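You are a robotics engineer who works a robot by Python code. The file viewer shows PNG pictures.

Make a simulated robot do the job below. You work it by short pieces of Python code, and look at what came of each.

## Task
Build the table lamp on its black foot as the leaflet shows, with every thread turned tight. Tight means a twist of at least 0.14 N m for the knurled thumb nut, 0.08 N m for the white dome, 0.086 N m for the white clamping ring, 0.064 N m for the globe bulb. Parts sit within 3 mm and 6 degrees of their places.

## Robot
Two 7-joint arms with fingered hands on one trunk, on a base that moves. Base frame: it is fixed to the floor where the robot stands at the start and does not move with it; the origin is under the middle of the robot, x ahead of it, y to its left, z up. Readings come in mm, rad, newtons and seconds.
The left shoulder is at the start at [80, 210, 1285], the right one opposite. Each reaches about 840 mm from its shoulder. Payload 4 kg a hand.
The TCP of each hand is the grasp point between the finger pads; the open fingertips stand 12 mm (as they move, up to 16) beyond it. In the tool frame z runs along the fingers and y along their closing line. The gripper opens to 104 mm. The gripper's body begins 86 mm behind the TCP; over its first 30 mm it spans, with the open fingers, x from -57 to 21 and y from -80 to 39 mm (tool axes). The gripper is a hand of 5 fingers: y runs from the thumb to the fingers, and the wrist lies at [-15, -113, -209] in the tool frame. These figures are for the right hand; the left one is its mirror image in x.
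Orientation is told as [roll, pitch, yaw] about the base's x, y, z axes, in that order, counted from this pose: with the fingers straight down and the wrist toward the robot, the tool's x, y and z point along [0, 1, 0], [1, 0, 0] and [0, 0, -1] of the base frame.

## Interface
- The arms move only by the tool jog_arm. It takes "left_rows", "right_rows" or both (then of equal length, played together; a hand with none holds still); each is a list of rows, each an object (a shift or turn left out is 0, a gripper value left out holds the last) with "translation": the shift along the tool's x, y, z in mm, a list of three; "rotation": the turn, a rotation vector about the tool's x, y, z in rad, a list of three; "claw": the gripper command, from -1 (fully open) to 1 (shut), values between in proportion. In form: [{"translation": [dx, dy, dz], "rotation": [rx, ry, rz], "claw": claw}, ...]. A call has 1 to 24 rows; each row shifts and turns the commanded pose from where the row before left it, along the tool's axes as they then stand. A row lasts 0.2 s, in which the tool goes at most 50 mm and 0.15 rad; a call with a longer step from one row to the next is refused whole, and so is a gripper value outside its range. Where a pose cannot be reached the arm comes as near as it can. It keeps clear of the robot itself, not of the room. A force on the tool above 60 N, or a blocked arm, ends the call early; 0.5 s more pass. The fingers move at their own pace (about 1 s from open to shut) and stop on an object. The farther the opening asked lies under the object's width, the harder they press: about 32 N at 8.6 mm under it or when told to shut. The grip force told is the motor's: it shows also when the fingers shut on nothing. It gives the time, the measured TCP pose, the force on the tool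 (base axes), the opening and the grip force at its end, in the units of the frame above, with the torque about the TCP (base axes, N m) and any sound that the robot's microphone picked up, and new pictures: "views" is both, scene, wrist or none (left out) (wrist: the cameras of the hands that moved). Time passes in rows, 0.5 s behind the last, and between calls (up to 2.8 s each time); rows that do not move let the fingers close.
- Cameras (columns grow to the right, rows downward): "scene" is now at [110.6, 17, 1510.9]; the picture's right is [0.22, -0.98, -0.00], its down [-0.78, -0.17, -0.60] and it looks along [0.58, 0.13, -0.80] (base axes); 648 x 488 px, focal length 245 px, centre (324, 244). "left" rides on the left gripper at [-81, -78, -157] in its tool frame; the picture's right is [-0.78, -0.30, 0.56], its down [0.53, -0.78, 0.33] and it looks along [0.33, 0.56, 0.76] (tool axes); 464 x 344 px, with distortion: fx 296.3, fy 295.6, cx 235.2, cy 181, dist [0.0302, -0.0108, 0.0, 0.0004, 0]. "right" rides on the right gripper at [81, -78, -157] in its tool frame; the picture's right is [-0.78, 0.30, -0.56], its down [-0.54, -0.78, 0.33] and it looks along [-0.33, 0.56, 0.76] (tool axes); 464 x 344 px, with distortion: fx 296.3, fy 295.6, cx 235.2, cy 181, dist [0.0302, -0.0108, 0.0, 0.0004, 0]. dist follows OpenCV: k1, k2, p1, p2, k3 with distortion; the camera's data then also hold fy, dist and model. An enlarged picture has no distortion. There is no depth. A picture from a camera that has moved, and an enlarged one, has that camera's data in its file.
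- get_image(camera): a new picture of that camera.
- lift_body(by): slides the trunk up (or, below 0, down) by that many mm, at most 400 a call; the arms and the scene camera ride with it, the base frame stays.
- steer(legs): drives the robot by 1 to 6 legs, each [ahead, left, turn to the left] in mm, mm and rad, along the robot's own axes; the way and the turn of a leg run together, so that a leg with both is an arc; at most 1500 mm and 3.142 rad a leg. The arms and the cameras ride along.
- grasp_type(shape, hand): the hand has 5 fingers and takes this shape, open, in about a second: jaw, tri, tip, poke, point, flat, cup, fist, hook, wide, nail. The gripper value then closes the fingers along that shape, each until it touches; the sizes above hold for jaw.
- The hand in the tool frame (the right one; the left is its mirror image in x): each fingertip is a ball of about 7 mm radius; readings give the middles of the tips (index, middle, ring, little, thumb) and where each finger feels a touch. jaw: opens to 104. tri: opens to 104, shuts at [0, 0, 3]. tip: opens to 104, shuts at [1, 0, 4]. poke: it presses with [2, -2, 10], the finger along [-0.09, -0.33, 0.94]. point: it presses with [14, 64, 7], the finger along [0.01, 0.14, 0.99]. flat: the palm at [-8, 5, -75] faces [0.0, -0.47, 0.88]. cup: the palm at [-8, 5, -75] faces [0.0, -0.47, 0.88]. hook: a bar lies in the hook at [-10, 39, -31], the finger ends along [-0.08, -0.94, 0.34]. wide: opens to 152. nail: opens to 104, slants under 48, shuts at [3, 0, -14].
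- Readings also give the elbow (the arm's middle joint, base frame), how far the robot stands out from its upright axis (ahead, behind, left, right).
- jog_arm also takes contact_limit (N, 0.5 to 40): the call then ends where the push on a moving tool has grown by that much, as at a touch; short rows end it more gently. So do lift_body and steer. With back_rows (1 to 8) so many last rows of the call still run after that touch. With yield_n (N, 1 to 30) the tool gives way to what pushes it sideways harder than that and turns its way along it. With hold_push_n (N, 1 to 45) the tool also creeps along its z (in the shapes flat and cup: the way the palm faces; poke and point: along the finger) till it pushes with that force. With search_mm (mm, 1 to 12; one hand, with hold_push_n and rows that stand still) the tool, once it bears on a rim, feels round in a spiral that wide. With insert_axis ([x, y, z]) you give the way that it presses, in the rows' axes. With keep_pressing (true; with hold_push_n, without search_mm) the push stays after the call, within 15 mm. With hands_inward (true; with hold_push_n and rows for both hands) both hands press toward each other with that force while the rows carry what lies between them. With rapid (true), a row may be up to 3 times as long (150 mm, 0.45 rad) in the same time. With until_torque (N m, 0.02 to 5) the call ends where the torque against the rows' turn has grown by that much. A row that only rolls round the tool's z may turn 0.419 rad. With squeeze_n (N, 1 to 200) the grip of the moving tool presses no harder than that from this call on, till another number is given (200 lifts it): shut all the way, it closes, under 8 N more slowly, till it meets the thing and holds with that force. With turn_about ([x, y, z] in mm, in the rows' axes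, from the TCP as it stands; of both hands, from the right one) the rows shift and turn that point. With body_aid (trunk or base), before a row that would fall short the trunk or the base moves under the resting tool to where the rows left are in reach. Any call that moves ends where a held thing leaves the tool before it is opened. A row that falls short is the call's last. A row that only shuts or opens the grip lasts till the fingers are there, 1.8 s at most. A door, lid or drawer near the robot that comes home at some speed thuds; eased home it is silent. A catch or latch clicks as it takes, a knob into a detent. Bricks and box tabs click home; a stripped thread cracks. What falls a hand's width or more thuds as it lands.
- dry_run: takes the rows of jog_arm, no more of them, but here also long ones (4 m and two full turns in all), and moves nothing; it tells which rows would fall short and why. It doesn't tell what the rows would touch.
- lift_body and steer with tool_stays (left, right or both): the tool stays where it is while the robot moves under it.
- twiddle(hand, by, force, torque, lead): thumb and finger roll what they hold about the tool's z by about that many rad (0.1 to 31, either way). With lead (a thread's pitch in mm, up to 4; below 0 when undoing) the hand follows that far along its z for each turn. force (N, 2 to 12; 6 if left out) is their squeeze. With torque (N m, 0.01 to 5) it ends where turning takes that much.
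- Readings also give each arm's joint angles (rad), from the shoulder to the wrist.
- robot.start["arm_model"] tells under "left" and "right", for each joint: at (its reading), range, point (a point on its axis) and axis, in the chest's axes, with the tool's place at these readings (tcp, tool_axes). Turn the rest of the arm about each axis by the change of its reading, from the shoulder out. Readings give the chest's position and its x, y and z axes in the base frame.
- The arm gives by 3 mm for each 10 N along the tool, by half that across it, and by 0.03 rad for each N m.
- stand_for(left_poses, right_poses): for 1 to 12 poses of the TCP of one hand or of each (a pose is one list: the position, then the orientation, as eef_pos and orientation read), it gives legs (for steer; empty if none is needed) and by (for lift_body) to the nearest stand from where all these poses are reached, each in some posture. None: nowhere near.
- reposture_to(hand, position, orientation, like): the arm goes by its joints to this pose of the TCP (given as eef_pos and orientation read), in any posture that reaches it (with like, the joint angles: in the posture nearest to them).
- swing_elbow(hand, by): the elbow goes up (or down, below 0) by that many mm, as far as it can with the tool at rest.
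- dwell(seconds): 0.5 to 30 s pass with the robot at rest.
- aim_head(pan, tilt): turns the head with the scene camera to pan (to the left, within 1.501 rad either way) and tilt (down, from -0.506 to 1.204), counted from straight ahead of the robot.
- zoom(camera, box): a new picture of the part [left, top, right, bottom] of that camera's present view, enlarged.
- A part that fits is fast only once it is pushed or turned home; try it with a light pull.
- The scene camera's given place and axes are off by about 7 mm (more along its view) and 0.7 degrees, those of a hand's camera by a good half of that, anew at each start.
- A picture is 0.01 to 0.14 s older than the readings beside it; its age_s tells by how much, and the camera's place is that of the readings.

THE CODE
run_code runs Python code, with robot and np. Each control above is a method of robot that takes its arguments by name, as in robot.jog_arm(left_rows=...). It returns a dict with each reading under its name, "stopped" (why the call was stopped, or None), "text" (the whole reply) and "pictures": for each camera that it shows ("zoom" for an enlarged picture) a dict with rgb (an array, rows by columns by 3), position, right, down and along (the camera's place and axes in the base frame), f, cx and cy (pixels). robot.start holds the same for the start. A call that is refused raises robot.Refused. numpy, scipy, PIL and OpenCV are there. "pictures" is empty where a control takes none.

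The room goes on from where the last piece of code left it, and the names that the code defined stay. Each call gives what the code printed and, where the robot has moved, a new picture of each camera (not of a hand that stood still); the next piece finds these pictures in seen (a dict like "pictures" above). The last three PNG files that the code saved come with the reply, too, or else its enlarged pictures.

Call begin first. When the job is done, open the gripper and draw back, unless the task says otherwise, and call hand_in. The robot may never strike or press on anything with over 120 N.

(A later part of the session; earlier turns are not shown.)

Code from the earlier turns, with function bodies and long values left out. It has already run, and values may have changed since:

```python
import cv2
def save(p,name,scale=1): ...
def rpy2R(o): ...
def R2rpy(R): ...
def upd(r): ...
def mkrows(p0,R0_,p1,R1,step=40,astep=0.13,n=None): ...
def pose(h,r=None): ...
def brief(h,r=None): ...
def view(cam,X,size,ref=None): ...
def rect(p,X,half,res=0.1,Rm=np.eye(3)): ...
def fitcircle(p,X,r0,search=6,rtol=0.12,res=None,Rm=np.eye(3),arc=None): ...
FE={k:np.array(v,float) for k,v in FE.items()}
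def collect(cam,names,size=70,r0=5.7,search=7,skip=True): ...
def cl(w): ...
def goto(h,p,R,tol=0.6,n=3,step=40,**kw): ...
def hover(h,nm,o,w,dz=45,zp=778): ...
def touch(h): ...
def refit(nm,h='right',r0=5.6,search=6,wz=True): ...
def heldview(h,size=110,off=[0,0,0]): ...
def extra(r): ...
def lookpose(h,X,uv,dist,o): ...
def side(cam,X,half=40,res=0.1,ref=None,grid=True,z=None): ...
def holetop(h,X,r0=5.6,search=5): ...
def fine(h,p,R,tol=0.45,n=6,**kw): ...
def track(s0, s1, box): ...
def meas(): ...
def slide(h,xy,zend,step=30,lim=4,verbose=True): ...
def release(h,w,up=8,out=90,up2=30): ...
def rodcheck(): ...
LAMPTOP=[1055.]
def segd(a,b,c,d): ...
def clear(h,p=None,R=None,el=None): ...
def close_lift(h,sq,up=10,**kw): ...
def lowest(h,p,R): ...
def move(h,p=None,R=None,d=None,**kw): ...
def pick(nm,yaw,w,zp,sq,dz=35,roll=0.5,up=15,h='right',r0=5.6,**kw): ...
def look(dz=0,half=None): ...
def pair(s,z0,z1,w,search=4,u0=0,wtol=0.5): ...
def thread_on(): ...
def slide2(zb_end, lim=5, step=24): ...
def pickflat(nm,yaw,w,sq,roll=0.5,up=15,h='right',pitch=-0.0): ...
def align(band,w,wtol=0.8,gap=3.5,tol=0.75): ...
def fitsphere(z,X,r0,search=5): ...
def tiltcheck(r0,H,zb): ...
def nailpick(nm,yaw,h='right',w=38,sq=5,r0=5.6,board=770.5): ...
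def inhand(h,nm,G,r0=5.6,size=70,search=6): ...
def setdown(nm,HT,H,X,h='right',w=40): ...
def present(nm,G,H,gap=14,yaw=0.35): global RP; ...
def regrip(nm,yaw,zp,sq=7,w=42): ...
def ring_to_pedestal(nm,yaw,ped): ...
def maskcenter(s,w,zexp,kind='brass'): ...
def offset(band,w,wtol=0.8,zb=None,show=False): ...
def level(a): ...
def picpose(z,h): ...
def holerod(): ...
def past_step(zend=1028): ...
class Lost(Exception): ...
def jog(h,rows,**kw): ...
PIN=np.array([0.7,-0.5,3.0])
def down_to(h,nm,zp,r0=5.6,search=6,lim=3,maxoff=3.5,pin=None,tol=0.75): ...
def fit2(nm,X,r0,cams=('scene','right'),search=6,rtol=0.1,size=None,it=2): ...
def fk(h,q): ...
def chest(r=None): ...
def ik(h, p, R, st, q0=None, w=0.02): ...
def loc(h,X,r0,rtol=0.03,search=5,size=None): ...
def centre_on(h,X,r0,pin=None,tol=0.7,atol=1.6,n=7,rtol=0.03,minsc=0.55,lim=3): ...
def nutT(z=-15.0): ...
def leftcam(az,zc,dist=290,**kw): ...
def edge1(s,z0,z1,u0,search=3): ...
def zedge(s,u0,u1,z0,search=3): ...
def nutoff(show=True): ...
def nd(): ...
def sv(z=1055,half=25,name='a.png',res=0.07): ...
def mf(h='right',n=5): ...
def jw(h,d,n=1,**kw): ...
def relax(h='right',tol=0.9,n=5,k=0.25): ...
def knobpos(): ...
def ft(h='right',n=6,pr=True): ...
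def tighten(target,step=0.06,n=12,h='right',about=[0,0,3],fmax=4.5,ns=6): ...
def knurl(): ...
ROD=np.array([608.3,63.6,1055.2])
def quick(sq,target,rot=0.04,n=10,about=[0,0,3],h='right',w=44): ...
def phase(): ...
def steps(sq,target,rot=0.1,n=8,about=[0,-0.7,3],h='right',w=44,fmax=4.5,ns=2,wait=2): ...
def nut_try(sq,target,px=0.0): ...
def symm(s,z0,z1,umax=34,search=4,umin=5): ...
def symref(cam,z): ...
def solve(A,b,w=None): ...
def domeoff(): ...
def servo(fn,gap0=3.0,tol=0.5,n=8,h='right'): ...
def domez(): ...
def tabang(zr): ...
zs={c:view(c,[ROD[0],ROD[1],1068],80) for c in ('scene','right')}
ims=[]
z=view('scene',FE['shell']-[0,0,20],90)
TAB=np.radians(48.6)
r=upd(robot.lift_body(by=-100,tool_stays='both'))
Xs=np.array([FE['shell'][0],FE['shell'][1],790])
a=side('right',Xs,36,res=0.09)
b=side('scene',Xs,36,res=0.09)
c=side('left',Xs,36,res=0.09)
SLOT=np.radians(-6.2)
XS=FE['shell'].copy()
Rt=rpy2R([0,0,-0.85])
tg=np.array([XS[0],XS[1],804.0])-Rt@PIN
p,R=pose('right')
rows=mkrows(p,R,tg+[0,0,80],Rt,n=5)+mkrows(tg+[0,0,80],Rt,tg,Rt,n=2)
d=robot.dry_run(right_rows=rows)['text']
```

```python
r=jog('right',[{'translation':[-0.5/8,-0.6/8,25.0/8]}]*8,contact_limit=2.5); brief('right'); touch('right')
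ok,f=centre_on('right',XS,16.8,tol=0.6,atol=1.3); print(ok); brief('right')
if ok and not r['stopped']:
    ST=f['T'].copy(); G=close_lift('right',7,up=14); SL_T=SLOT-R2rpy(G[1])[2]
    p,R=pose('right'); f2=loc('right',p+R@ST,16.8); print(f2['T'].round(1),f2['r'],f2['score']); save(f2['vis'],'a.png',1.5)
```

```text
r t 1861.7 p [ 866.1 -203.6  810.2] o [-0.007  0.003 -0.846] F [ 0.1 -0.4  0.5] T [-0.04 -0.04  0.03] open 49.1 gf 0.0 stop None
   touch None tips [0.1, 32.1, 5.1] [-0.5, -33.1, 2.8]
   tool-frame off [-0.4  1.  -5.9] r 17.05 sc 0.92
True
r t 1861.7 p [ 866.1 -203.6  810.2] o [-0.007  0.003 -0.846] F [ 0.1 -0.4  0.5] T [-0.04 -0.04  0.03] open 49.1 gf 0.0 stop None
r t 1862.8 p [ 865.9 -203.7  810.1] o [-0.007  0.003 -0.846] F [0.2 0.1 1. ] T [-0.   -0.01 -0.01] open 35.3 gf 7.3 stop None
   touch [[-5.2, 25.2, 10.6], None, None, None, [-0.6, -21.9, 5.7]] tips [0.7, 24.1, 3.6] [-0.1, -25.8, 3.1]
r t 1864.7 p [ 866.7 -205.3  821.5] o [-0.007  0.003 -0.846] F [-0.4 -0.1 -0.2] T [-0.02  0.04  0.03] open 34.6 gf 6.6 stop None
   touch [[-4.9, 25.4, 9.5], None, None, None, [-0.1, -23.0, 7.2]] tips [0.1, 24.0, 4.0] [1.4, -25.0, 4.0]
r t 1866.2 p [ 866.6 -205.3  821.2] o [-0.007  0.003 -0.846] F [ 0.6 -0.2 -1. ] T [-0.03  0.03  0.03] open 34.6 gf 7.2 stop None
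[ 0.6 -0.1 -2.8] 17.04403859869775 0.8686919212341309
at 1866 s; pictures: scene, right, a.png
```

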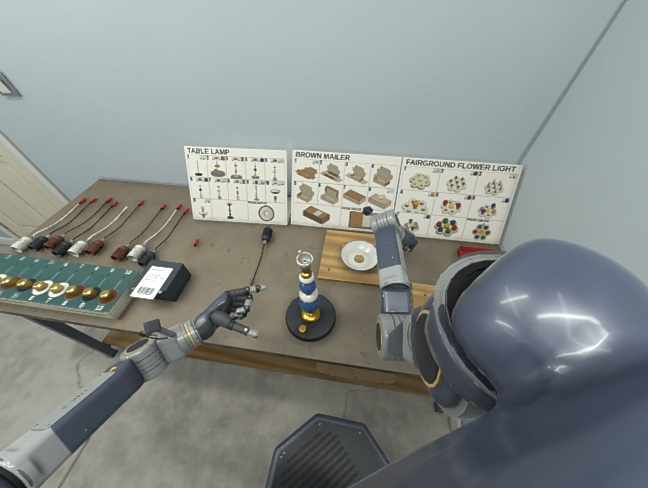

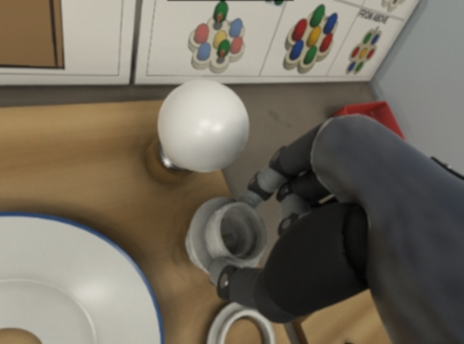

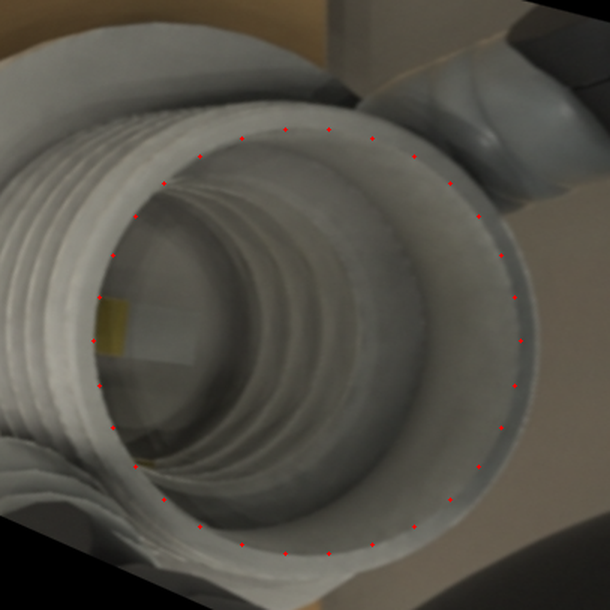

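```python
ST=f2['T'].copy()
jw('right',[-3,-3,30],n=4)
move('right',p=[780,-200,860],R=[0,0,-0.6],step=12,quiet=True); clear('right')
move('right',p=[690,-190,850],R=[0,0,-0.4],step=12,quiet=True); clear('right'); touch('right')
move('right',p=[688,-190,806],R=[0,0,-0.4],step=6,quiet=True); clear('right')
r=jog('right',[{'translation':[0,0,1.0]}]*14,contact_limit=1.8); brief('right'); touch('right')
p,R=pose('right'); f2=loc('right',p+R@ST,16.8); print(f2['T'].round(1),f2['X'].round(1),f2['r'],f2['score'])
if r['stopped']:
    jog('right',[{'claw':cl(52)}]); jw('right',[0,0,35],n=6)
    XS=np.array([f2['X'][0],f2['X'][1],799.4]); f=loc('right',XS,16.8); print(f['X'].round(1),f['r'],f['score']); XS=f['X'].copy()
    a=side('left',XS-[0,0,20],36,res=0.09); save(a['im'],'a.png'); print(a['e'])
```

```text
clr rod: forearm 159 wrist 168 cam 180 palm 209 | elbow [ 392. -162.  977.] wrist [ 679. -148. 1068.] q [ 0.72  0.15 -0.02  1.67 -0.39 -1.29  0.66]
   clr rod: forearm 166 wrist 166 cam 115 palm 190 | elbow [ 285. -168.  986.] wrist [ 581. -157. 1059.] q [ 0.72 -0.2  -0.    1.95 -0.28 -1.16  0.47]
   touch [[-4.1, 24.6, 11.5], None, None, None, [-1.4, -23.1, 6.5]] tips [0.1, 24.0, 4.0] [1.4, -25.0, 4.0]
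   clr rod: forearm 169 wrist 169 cam 116 palm 192 | elbow [ 275. -168.  989.] wrist [ 577. -160. 1016.] q [ 0.72 -0.24  0.01  1.84 -0.29 -1.01  0.49]
r t 1876.8 p [ 685.9 -187.5  797.4] o [ 0.002  0.001 -0.396] F [0.7 0.7 0.1] T [-0.   -0.01  0.  ] open 34.6 gf 7.1 stop stopped in row 14 (right hand): the force on the tool changed by as much as was asked; the commanded pose now lies on the row's line, as far along as the tool got
   touch [[-4.2, 24.8, 11.9], None, None, None, [-0.6, -22.4, 6.7]] tips [0.1, 24.0, 4.0] [1.4, -25.0, 4.0]
[ 1.5 -0.8 -4.3] [ 686.3 -190.4  800.3] 16.679499383643247 0.7888728380203247
[ 687.4 -189.4  799.4] 16.866943037212074 0.9711645245552063
[-0.878 -0.479  0.   ]
at 1880 s; pictures: scene, right, a.png
```

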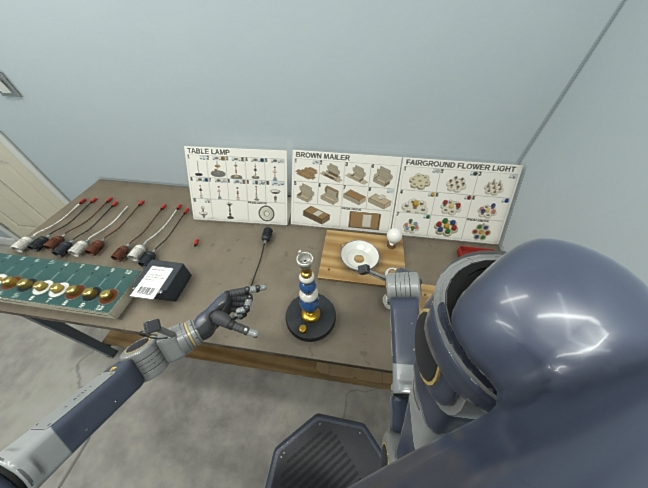

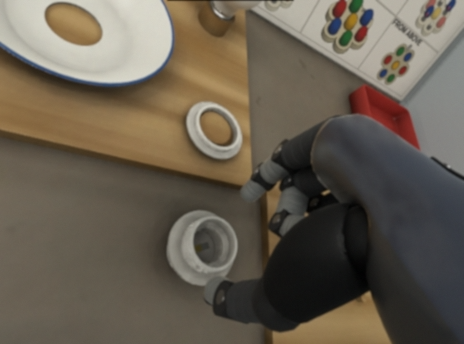

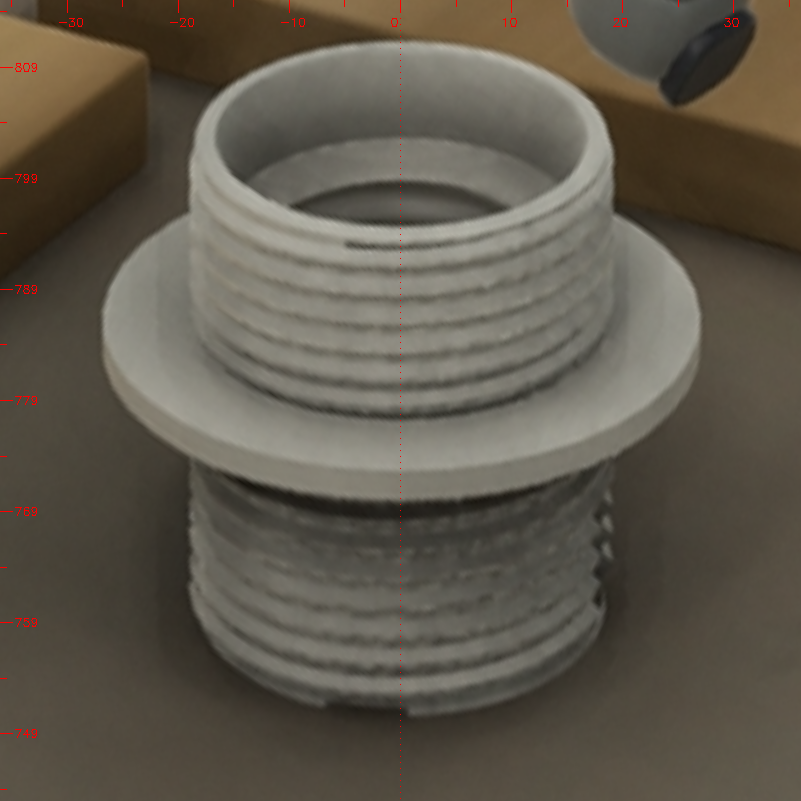

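```python
Rt=rpy2R([0,0,0.85]); XS[2]=799.8; tg=XS-Rt@np.array([0.7,-0.5,-1.0])
jw('right',[0,0,25],n=3); jog('right',[{'claw':cl(48)}])
move('right',p=tg+[0,0,60],R=[0,0,0.2],step=15,quiet=True); clear('right')
move('right',p=tg+[0,0,60],R=Rt,step=15,quiet=True); clear('right')
a=side('right',XS-[0,0,32],30,res=0.075); b=side('scene',XS-[0,0,32],30,res=0.075); print(a['e'],b['e']); save(np.hstack([a['im'],b['im']]),'a.png')
z=view('right',XS-[0,0,10],90); im,n=rect(z,XS-[0,0,26],30,0.08); save(im,'b.png')
```

```text
clr rod: forearm 233 wrist 227 cam 158 palm 233 | elbow [ 297. -159.  985.] wrist [ 580. -228. 1068.] q [ 0.73 -0.16  0.27  1.95  0.33 -1.2  -0.47]
   clr rod: forearm 246 wrist 266 cam 232 palm 241 | elbow [ 370. -155.  975.] wrist [ 627. -285. 1068.] q [ 0.79  0.07  0.42  1.75  0.6  -1.62 -1.22]
[ 0.032 -0.999  0.   ] [-0.361 -0.933  0.   ]
at 1885 s; pictures: scene, right, a.png, b.png
```

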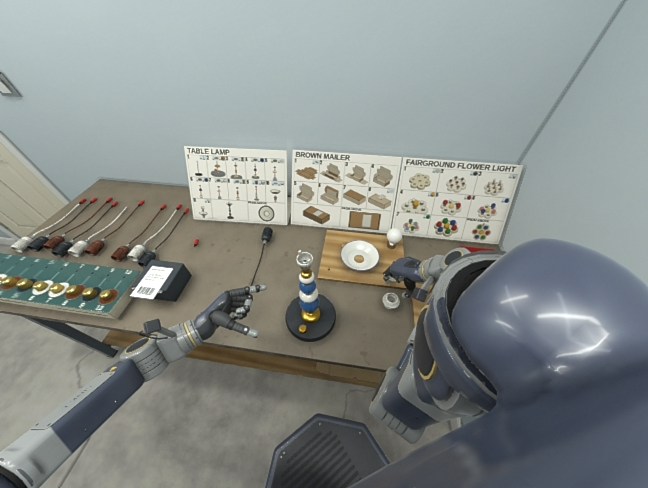

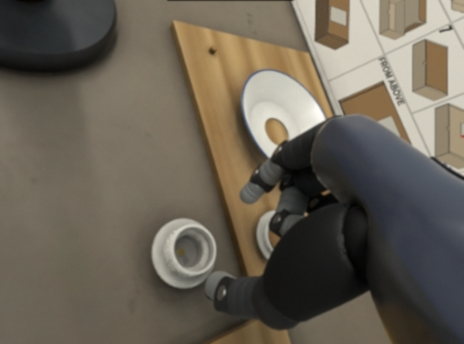

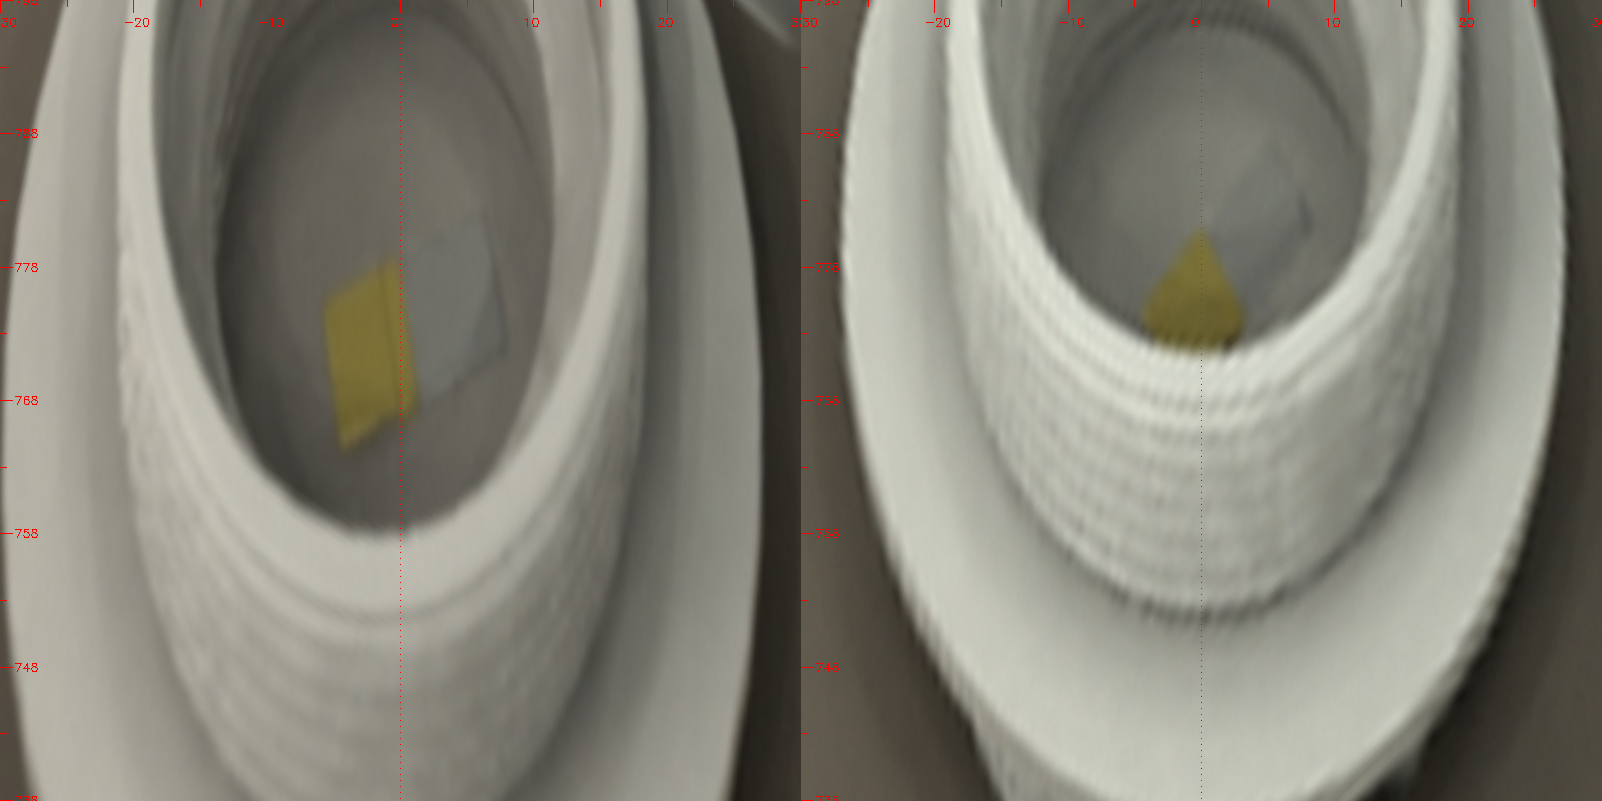

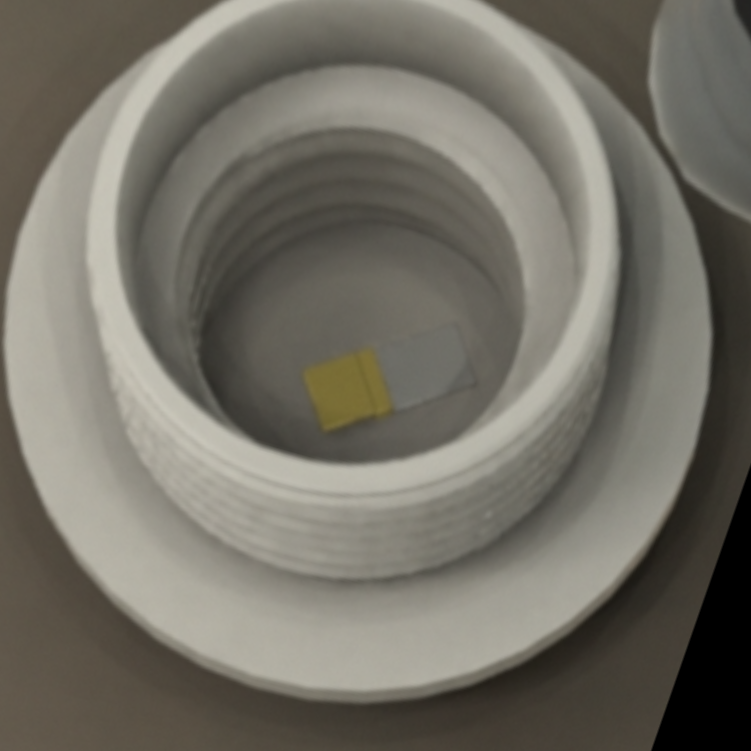

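```python
SLOT=np.radians(19.5)
move('right',p=tg+[0,0,20],R=Rt,step=8,quiet=True)
f=loc('right',XS,16.8); d=f['T']-[0.7,-0.5,-1.0]; print(d.round(1),f['score'])
r=jog('right',[{'translation':(d*[0.8,0.8,1]/7).tolist()}]*7,contact_limit=2.5); brief('right'); touch('right')
ok,f=centre_on('right',XS,16.8,tol=0.6,atol=1.2); print(ok); brief('right')
if ok and not r['stopped']:
    ST=f['T'].copy(); G=close_lift('right',7,up=14); SL_T=SLOT-R2rpy(G[1])[2]
    p,R=pose('right'); f2=loc('right',p+R@ST,16.8); print(f2['T'].round(1),f2['r'],f2['score'],SL_T)
    a=side('left',p-[0,0,18],38,res=0.1); save(np.hstack([a['im'],cv2.resize(f2['vis'],a['im'].shape[:2])]),'a.png')
```

```text
[-0.3 -0.3 18.4] 0.96516352891922
r t 1888.1 p [ 686.7 -187.6  798.5] o [-0.002  0.     0.846] F [-0.3 -0.5  0.4] T [ 0.01 -0.02  0.02] open 48.5 gf 0.1 stop None
   touch None tips [0.2, 31.6, 4.2] [-0.3, -32.3, 3.3]
   tool-frame off [ 0.1 -1.2 -6. ] r 16.73 sc 0.80
   tool-frame off [ 1.7 -0.  -6.2] r 16.63 sc 0.82
   tool-frame off [-0.3 -0.2 -3.9] r 16.77 sc 0.82
True
r t 1889.4 p [ 686.8 -188.   799.2] o [-0.002  0.     0.846] F [-0.9 -0.6  0.3] T [ 0.02 -0.03 -0.03] open 48.5 gf 0.1 stop None
r t 1890.9 p [ 686.8 -188.   799.3] o [-0.002  0.     0.846] F [0.3 0.2 0.1] T [ 0.   -0.01  0.01] open 30.9 gf 7.1 stop None
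   touch [[0.9, 17.6, 3.0], None, None, None, [-0.4, -19.4, 2.5]] tips [1.5, 22.8, 4.0] [0.0, -25.0, 2.8]
r t 1893.0 p [ 686.5 -187.2  813.1] o [-0.003  0.     0.846] F [ 0.1  0.2 -1.1] T [0.   0.01 0.  ] open 31.7 gf 7.3 stop None
   touch [[-0.2, 18.5, 4.4], None, None, None, [-0.2, -18.6, 2.9]] tips [-1.3, 23.2, 3.3] [0.0, -25.0, 2.8]
r t 1894.5 p [ 686.6 -187.3  812.9] o [-0.002  0.     0.846] F [ 0.4  0.1 -0.7] T [ 0.01 -0.03 -0.02] open 31.3 gf 7.0 stop None
[ 0.6 -2.2 -2.6] 16.63516855634352 0.8241146206855774 -0.5056607958611059
at 1895 s; pictures: scene, right, a.png
```

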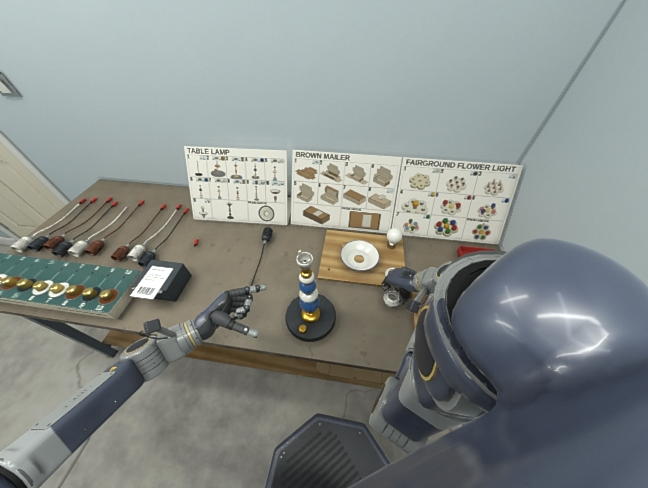

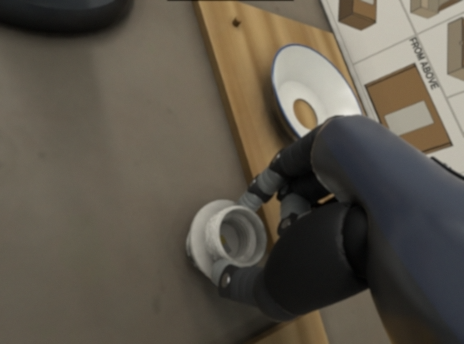

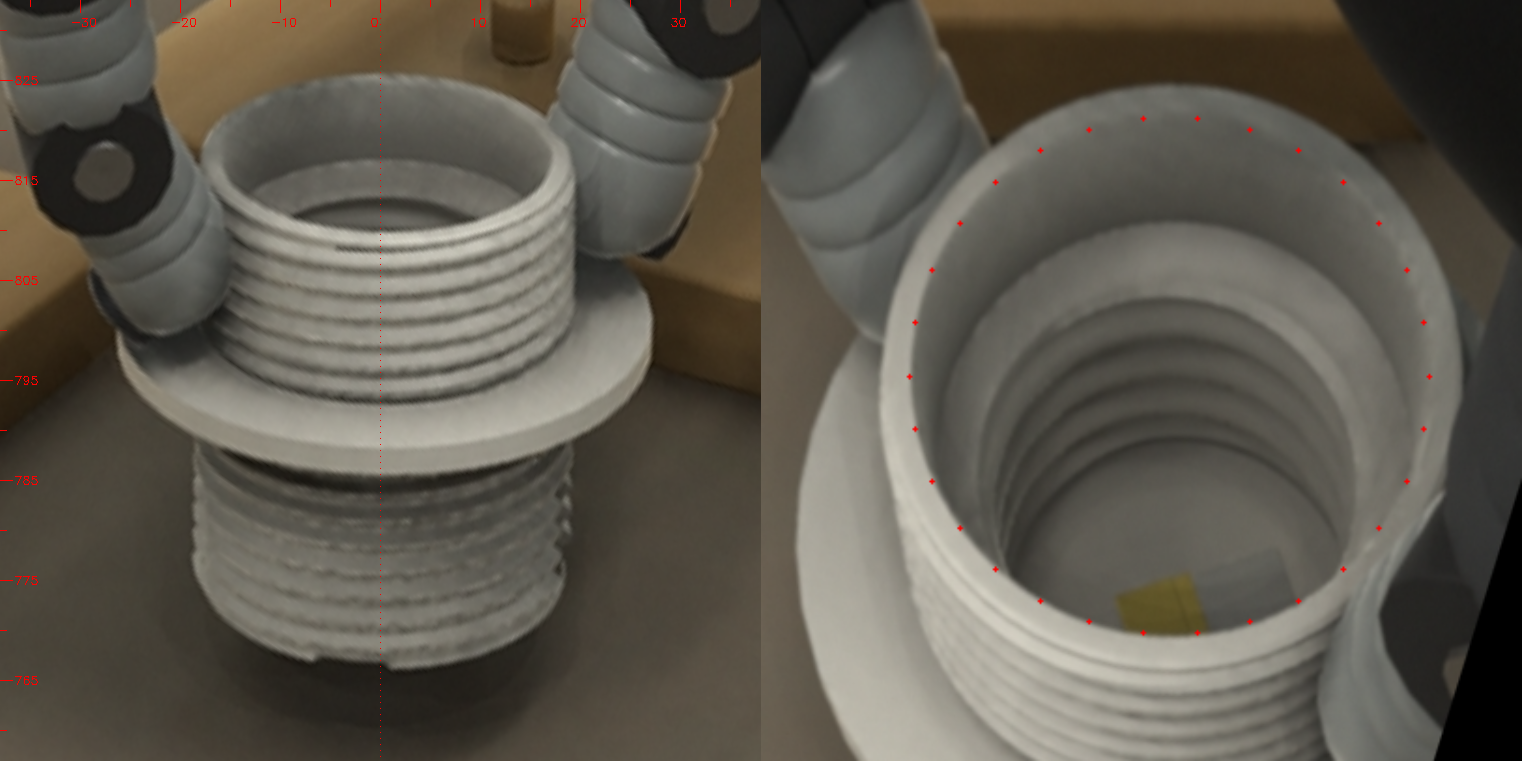

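```python
ST=f2['T'].copy(); YS=TAB-SL_T; print(YS)
move('right',p=[690,-190,900],step=15,quiet=True)
r=upd(robot.lift_body(by=100,tool_stays='both')); extra(r)
leftcam(128,1080)
move('right',p=[685,-170,1020],R=[0,0,0.85],step=15,quiet=True); clear('right')
r=upd(robot.lift_body(by=55,tool_stays='both')); extra(r); print(chest()[0])
move('right',p=[655,-70,1145],R=[0,0,1.1],step=15,quiet=True); clear('right')
Rt=rpy2R([0,0,YS]); tg=np.array([ROD[0],ROD[1],1076.8+42+25])-Rt@ST
move('right',p=tg+[0,0,5],R=Rt,step=12,quiet=True); move('right',p=tg,R=Rt,step=4); clear('right'); touch('right')
s=side('left',[ROD[0],ROD[1],1098],52,res=0.11); save(s['im'],'a.png'); print(s['e'],s['p']['position'])
save(view('scene',[ROD[0],ROD[1],1100],170),'b.png',1.4)
```

```text
1.3538908123303501
l t 1898.9 p [521.8 162.  986. ] o [-1.448  0.001  0.136] F [-0.8  0.5 -0.2] T [ 0.   -0.01 -0.02] open 98.7 gf 0.1 stop None
   clr rod: forearm 314 wrist 253 cam 277 palm 183 | elbow [ 135.  359. 1172.] wrist [382. 354. 997.] q [ 0.5   0.8  -1.88  0.9  -0.1   0.93  2.31]
   clr rod: forearm 242 wrist 265 cam 239 palm 225 | elbow [ 386. -157. 1078.] wrist [ 622. -266. 1231.] q [ 0.77  0.13  0.39  1.92  0.58 -1.79 -1.07]
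[ 168.173  -62.936 1431.5  ]
   clr rod: forearm 233 wrist 253 cam 265 palm 188 | elbow [ 412. -155. 1135.] wrist [ 617. -173. 1358.] q [ 0.65  0.23  0.16  2.12  0.6  -1.98 -0.81]
r t 1909.5 p [ 607.3   62.7 1140.7] o [ 0.004 -0.002  1.353] F [0.1 0.2 0.4] T [ 0.   -0.01  0.03] open 31.3 gf 6.7 stop None
   clr rod: forearm 196 wrist 180 cam 205 palm 119 | elbow [ 409. -146. 1132.] wrist [ 598.  -51. 1349.] q [ 0.35  0.22 -0.06  2.08  0.52 -1.82 -0.63]
   touch [[-0.6, 18.3, 3.9], None, None, None, [0.5, -18.9, 3.4]] tips [-0.6, 22.3, 4.2] [-0.2, -25.1, 3.1]
[-0.782 -0.623  0.   ] [ 426.451  289.373 1081.455]
at 1910 s; pictures: scene, right, left, a.png, b.png
```

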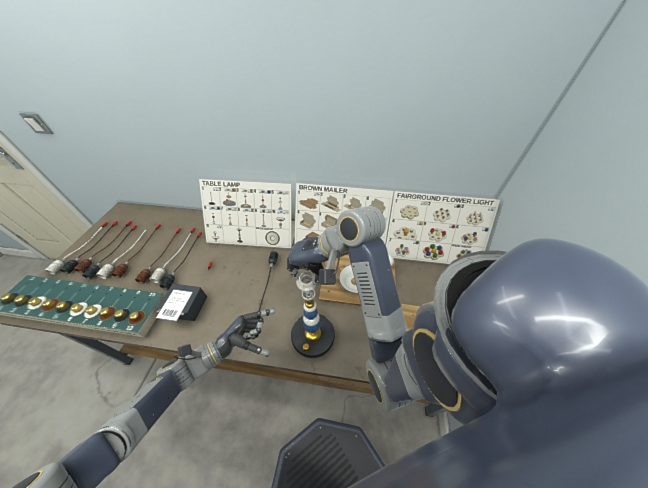

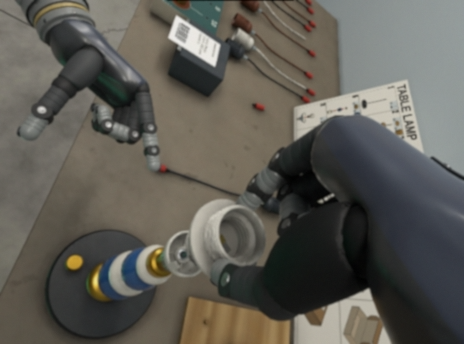

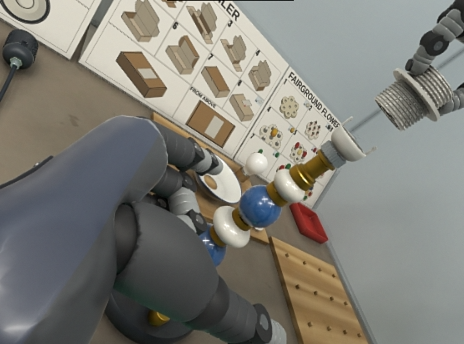

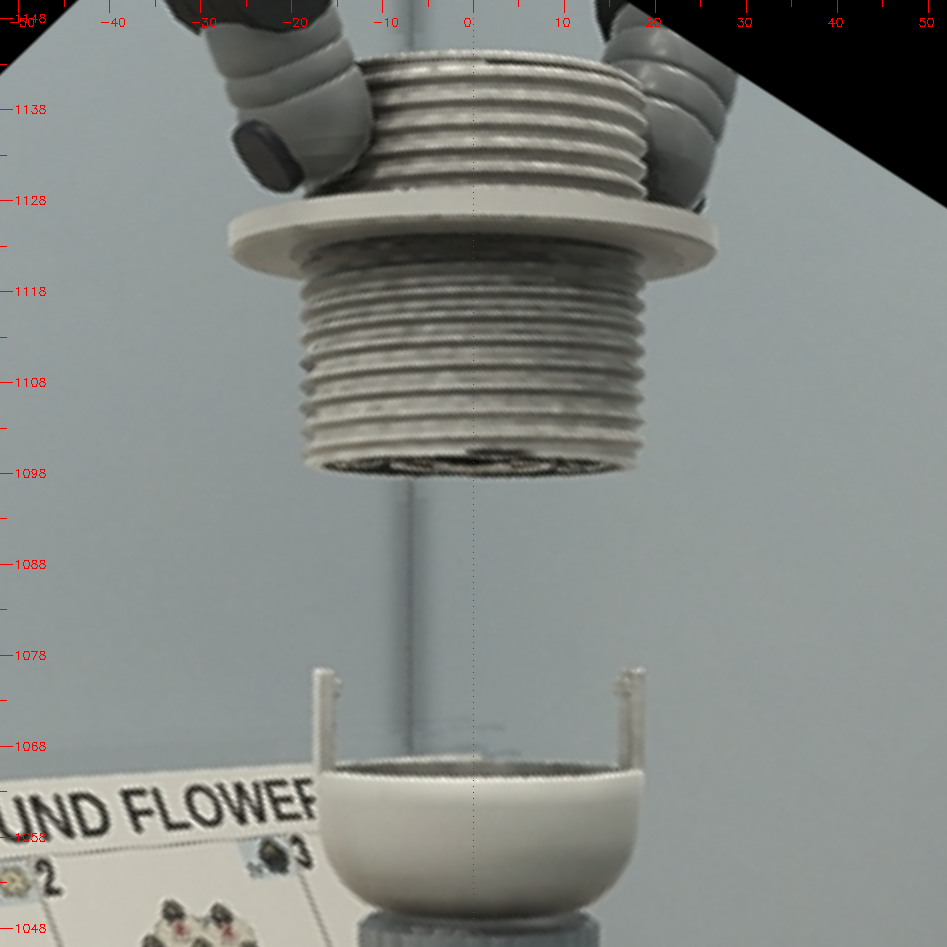

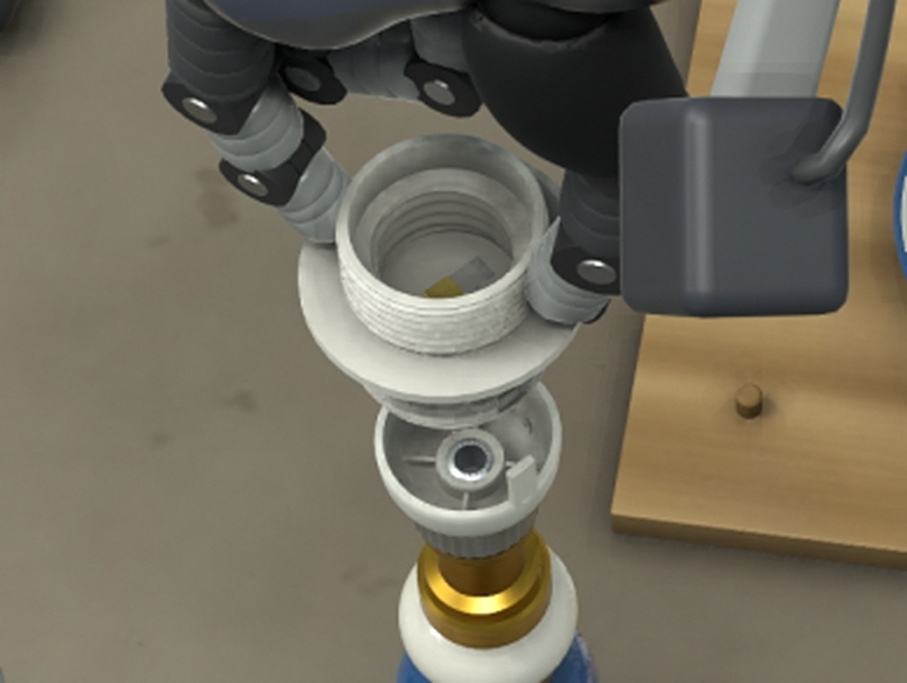

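```python
SYM={}
def calsym(X,r0,cams=('scene','right')):
    for cam in cams:
        z=view(cam,[ROD[0],ROD[1],1020],190 if cam=='scene' else 170); s2=side(cam,[ROD[0],ROD[1],985],45,res=0.1,z=z,grid=False); u,c=symm(s2,960,992)
        g=fitcircle(z,X,r0,search=4,rtol=0.04,res=0.1); print(cam,'sym %.2f (%.2f) ref lat %.2f (%.2f)'%(u,c,(g['X']-ROD)@s2['e'],g['score'])); 
        if g['score']>0.6: SYM[cam]=u-(g['X']-ROD)@s2['e']
calsym([ROD[0],ROD[1],1056.3],6.65); print(SYM)
SYM.setdefault('right',SYM['scene'])
def symref(cam,z):
    s2=side(cam,[ROD[0],ROD[1],985],45,res=0.1,z=z,grid=False); u,c=symm(s2,960,992); return u-SYM[cam],c,s2['e']
def shelloff():
    p,R=pose('right'); Xt=p+R@ST
    s=side('left',[ROD[0],ROD[1],round((Xt[2]-14+1056)/2)],max(30,(Xt[2]-14-1056)/2+3),res=0.08)
    ur=pair(s,1061,1064.5,36.0)[0]; zb=zedge(s,ur-12,ur-5,Xt[2]-44,3.5)
    l,w_,c_=pair(s,zb+3,zb+14,37.3,u0=ur,wtol=0.8); lf=pair(s,zb+23.6,zb+25.4,54.0,u0=ur,wtol=0.8)[0]; l-=ur; lf-=ur
    A=[s['e']]; b=[l]; w=[1.0]; vis=[]; txt=''
    for cam in ('scene','right'):
        z=view(cam,[ROD[0],ROD[1],1055],230 if cam=='scene' else 210); u,c,e=symref(cam,z)
        f=fitcircle(z,[ROD[0],ROD[1],zb+42],16.75,search=5,rtol=0.02,res=0.12); vis.append(f['vis'])
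        A.append(e); b.append((f['X']-ROD)@e-u); w.append(1.0 if f['score']>0.5 and c>0.5 else 0.01); txt+=' %s %.2f (sc %.2f r %.2f sym %.2f)'%(cam,b[-1],f['score'],f['r'],c)
    d,res=solve(A,b,w); print('  d',d.round(2),'gap %.1f left %.2f flange %.2f'%(zb-1076.6,l,lf),txt,'res',res.round(2))
    h_=s['im'].shape[0]//2; save(np.hstack([s['im'][:2*h_],np.vstack([cv2.resize(i,(h_,h_)) for i in vis])]),'a.png')
    return d,zb-1076.6
jog('right',[{'rotation':[0,0,-0.025]}],turn_about=[0.5,-2,0])
print(servo(shelloff,gap0=2.5,tol=0.45,n=10)); brief('right')
s=side('left',[ROD[0],ROD[1],1078],22,res=0.045); save(s['im'],'b.png'); save(view('scene',[ROD[0],ROD[1],1080],110),'c.png',1.4)
```

```text
scene sym 1.10 (0.85) ref lat 0.67 (0.95)
right sym 0.10 (0.80) ref lat -0.10 (0.70)
{'scene': np.float64(0.4333420588767667), 'right': np.float64(0.1951673587715186)}
  d [0.59 1.39] gap 23.8 left -1.36 flange -1.15  scene -1.07 (sc 0.80 r 16.67 sym 0.86) right -0.99 (sc 0.77 r 16.44 sym 0.85) res [ 0.03 -0.12  0.11]
  d [ 0.83 -0.22] gap 14.4 left -0.46 flange -0.25  scene 0.26 (sc 0.80 r 16.72 sym 0.85) right 0.80 (sc 0.82 r 16.73 sym 0.83) res [-0.05  0.18 -0.17]
  d [ 0.37 -0.94] gap 2.2 left 0.32 flange 0.26  scene 0.94 (sc 0.79 r 16.63 sym 0.86) right 1.05 (sc 0.81 r 16.53 sym 0.82) res [-0.02  0.07 -0.06]
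  d [ 0.8  -0.53] gap 2.6 left -0.28 flange -0.10  scene 0.66 (sc 0.80 r 16.65 sym 0.86) right 0.93 (sc 0.80 r 16.51 sym 0.84) res [-0.02  0.06 -0.06]
  d [0.62 0.09] gap 5.1 left -0.43 flange -3.22  scene -0.30 (sc 0.80 r 16.62 sym 0.86) right 0.61 (sc 0.79 r 16.98 sym 0.82) res [-0.11  0.38 -0.36]
  d [-0.55  0.54] gap 1.4 left 0.11 flange 0.23  scene -0.74 (sc 0.81 r 16.62 sym 0.86) right -0.68 (sc 0.79 r 16.52 sym 0.84) res [-0.02  0.07 -0.07]
  d [-0.39  0.71] gap 1.3 left -0.13 flange 0.02  scene -0.81 (sc 0.83 r 16.65 sym 0.85) right -0.78 (sc 0.79 r 16.51 sym 0.85) res [-0.01  0.02 -0.02]
  d [-0.91  0.13] gap 1.2 left 0.68 flange 0.77  scene -0.55 (sc 0.73 r 16.59 sym 0.85) right -0.43 (sc 0.76 r 16.44 sym 0.83) res [-0.05  0.17 -0.16]
  d [-0.63 -0.31] gap 1.4 left 0.68 flange 0.74  scene 0.13 (sc 0.75 r 16.58 sym 0.85) right -0.08 (sc 0.75 r 16.42 sym 0.85) res [ 0. -0.  0.]
  d [-0.5  -0.12] gap 1.3 left 0.47 flange 0.50  scene -0.01 (sc 0.75 r 16.59 sym 0.85) right -0.17 (sc 0.78 r 16.45 sym 0.85) res [ 0. -0.  0.]
False
r t 1916.1 p [ 606.9   61.1 1117.1] o [-0.002 -0.004  1.374] F [-0.2 -1.   1.7] T [-0.04  0.02 -0.01] open 32.9 gf 6.8 stop None
at 1916 s; pictures: scene, right, a.png, b.png, c.png
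```

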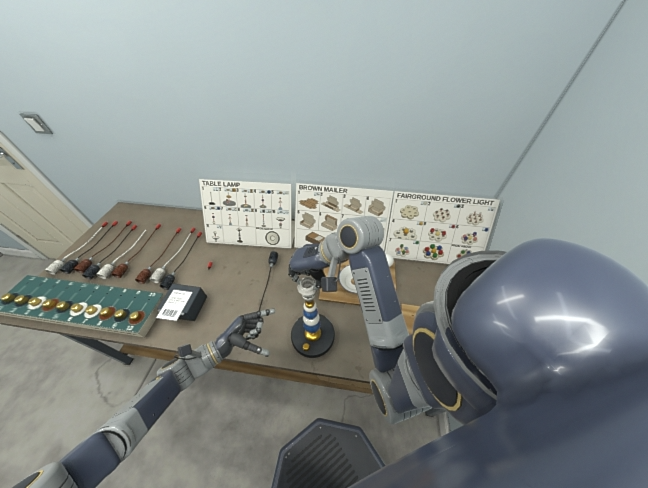

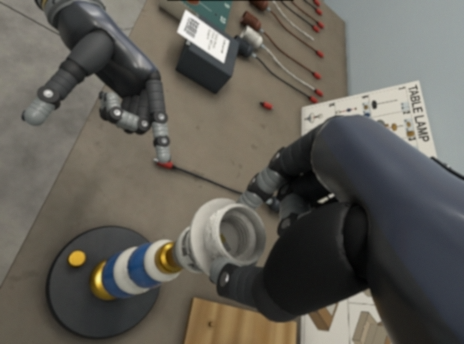

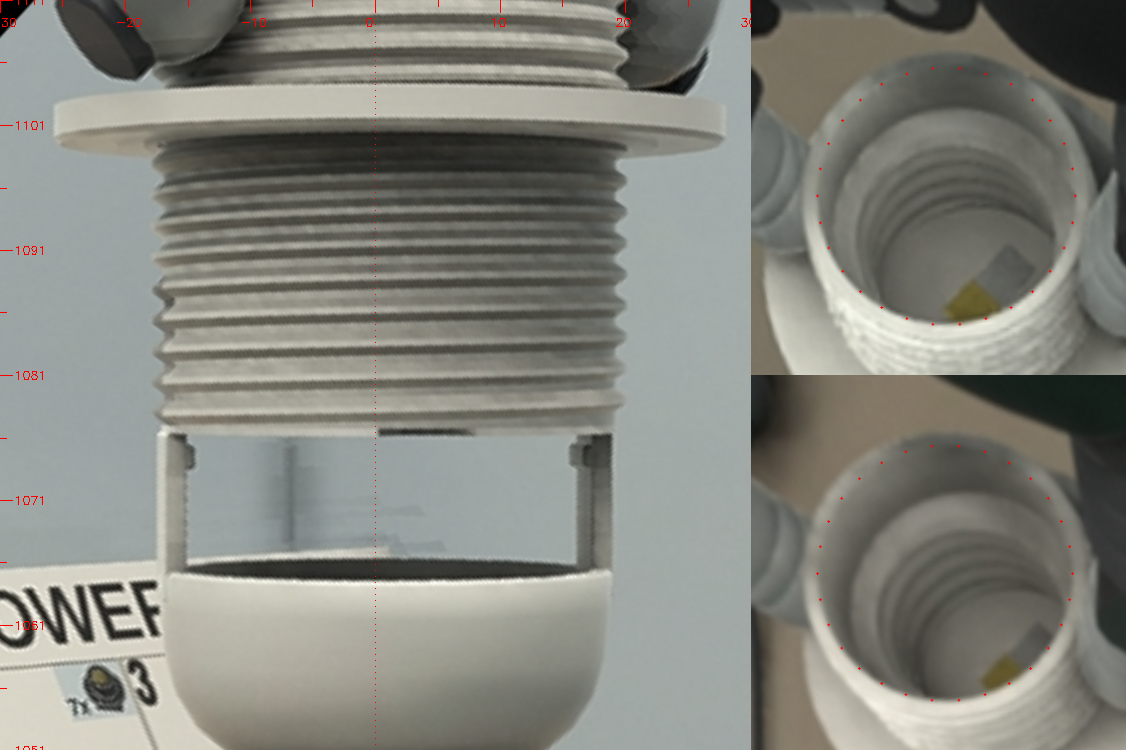

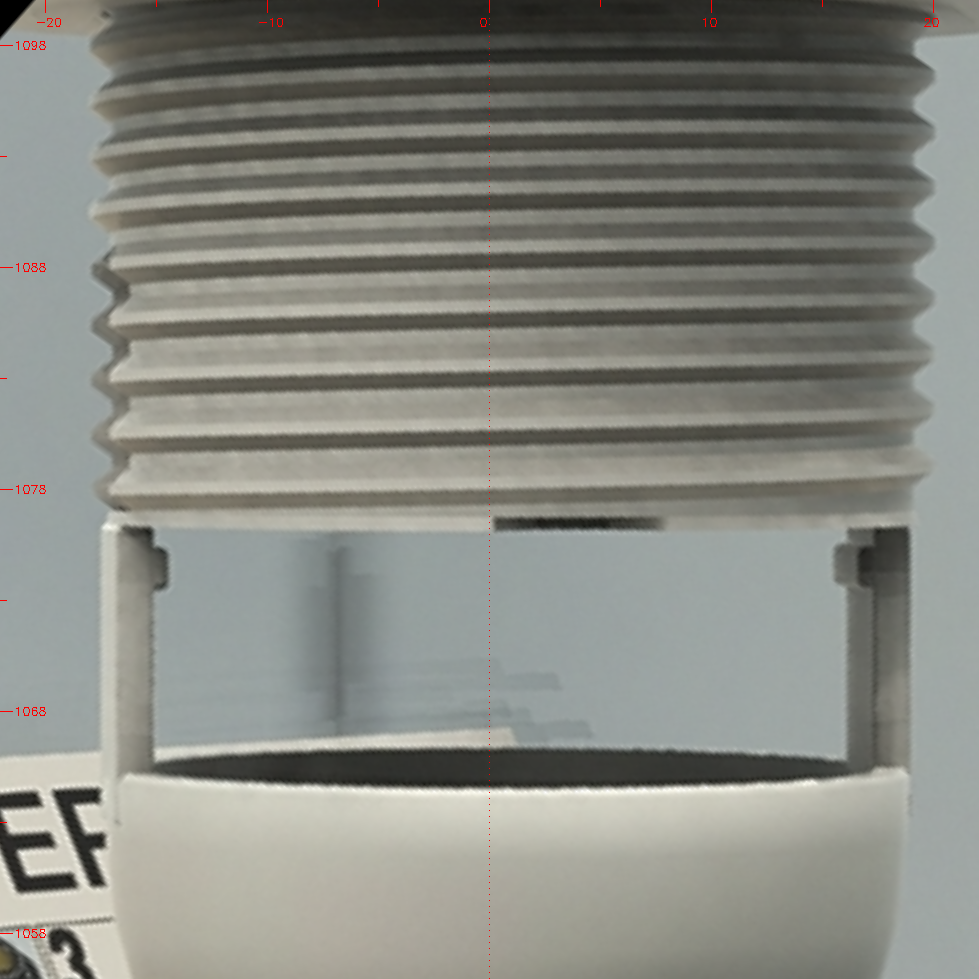

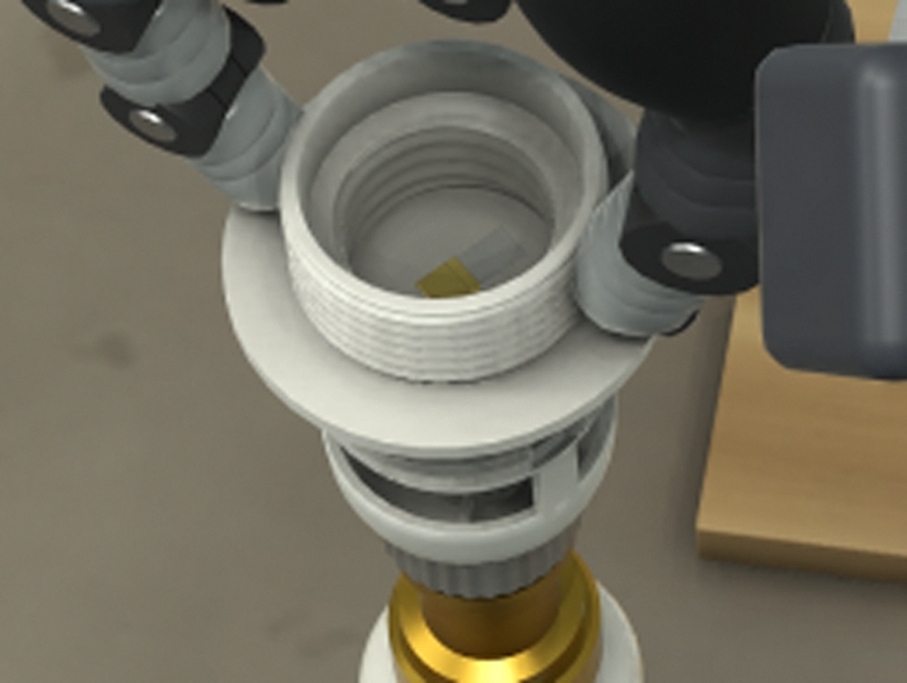

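```python
def shellz():
    p,R=pose('right'); s=side('left',[ROD[0],ROD[1],1082],32,res=0.07); save(s['im'],'a.png')
    ur=pair(s,1060,1063,35.8)[0]; zf=zedge(s,ur-6,ur+6,p[2]-13.3,2.5); lf=pair(s,zf-3.2,zf-2,54.0,u0=ur,wtol=0.8)[0]-ur
    print('   flange top(near) z %.1f lateral %.2f'%(zf,lf)); return zf
jog('right',[{'translation':[0,0,-1.2]}]); jog('right',[{'rotation':[0,0,-0.02]}],turn_about=[0.5,-2,0]); jw('right',[0.35,0.1,0]); mf(); shellz()
for i in range(7):
    jog('right',[{'translation':[0,0,0.5]}]*2); F=mf(n=3); shellz()
    if F[2]>6 or np.hypot(*F[:2])>3.5: break
touch('right'); brief('right')
```

```text
mean F [ 0.15  0.02 -0.07] p [ 608.7   62.1 1117.5]
   flange top(near) z 1105.0 lateral -1.21
   mean F [ 0.09  0.33 -0.28] p [ 608.1   62.8 1118.2]
   flange top(near) z 1104.3 lateral -1.54
   mean F [-0.17  0.16  1.33] p [ 607.6   62.2 1117. ]
   flange top(near) z 1104.3 lateral -1.06
   mean F [ 0.11 -0.63  3.48] p [ 607.6   62.7 1116.6]
   flange top(near) z 1104.0 lateral -1.09
   mean F [-0.26 -1.3   5.25] p [ 608.6   63.7 1116.5]
   flange top(near) z 1104.1 lateral -1.27
   mean F [-0.58 -1.38  7.29] p [ 608.8   63.8 1116.2]
   flange top(near) z 1104.1 lateral -1.30
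   touch [[-0.4, 18.0, 3.6], None, None, None, [0.4, -19.3, 2.2]] tips [-0.5, 23.4, 4.0] [-0.1, -23.9, 3.1]
r t 1925.2 p [ 608.8   63.8 1116.2] o [-0.003 -0.004  1.391] F [-0.2 -0.8  7.5] T [-0.01  0.02 -0.01] open 32.1 gf 7.4 stop None
at 1925 s; pictures: scene, a.png
```

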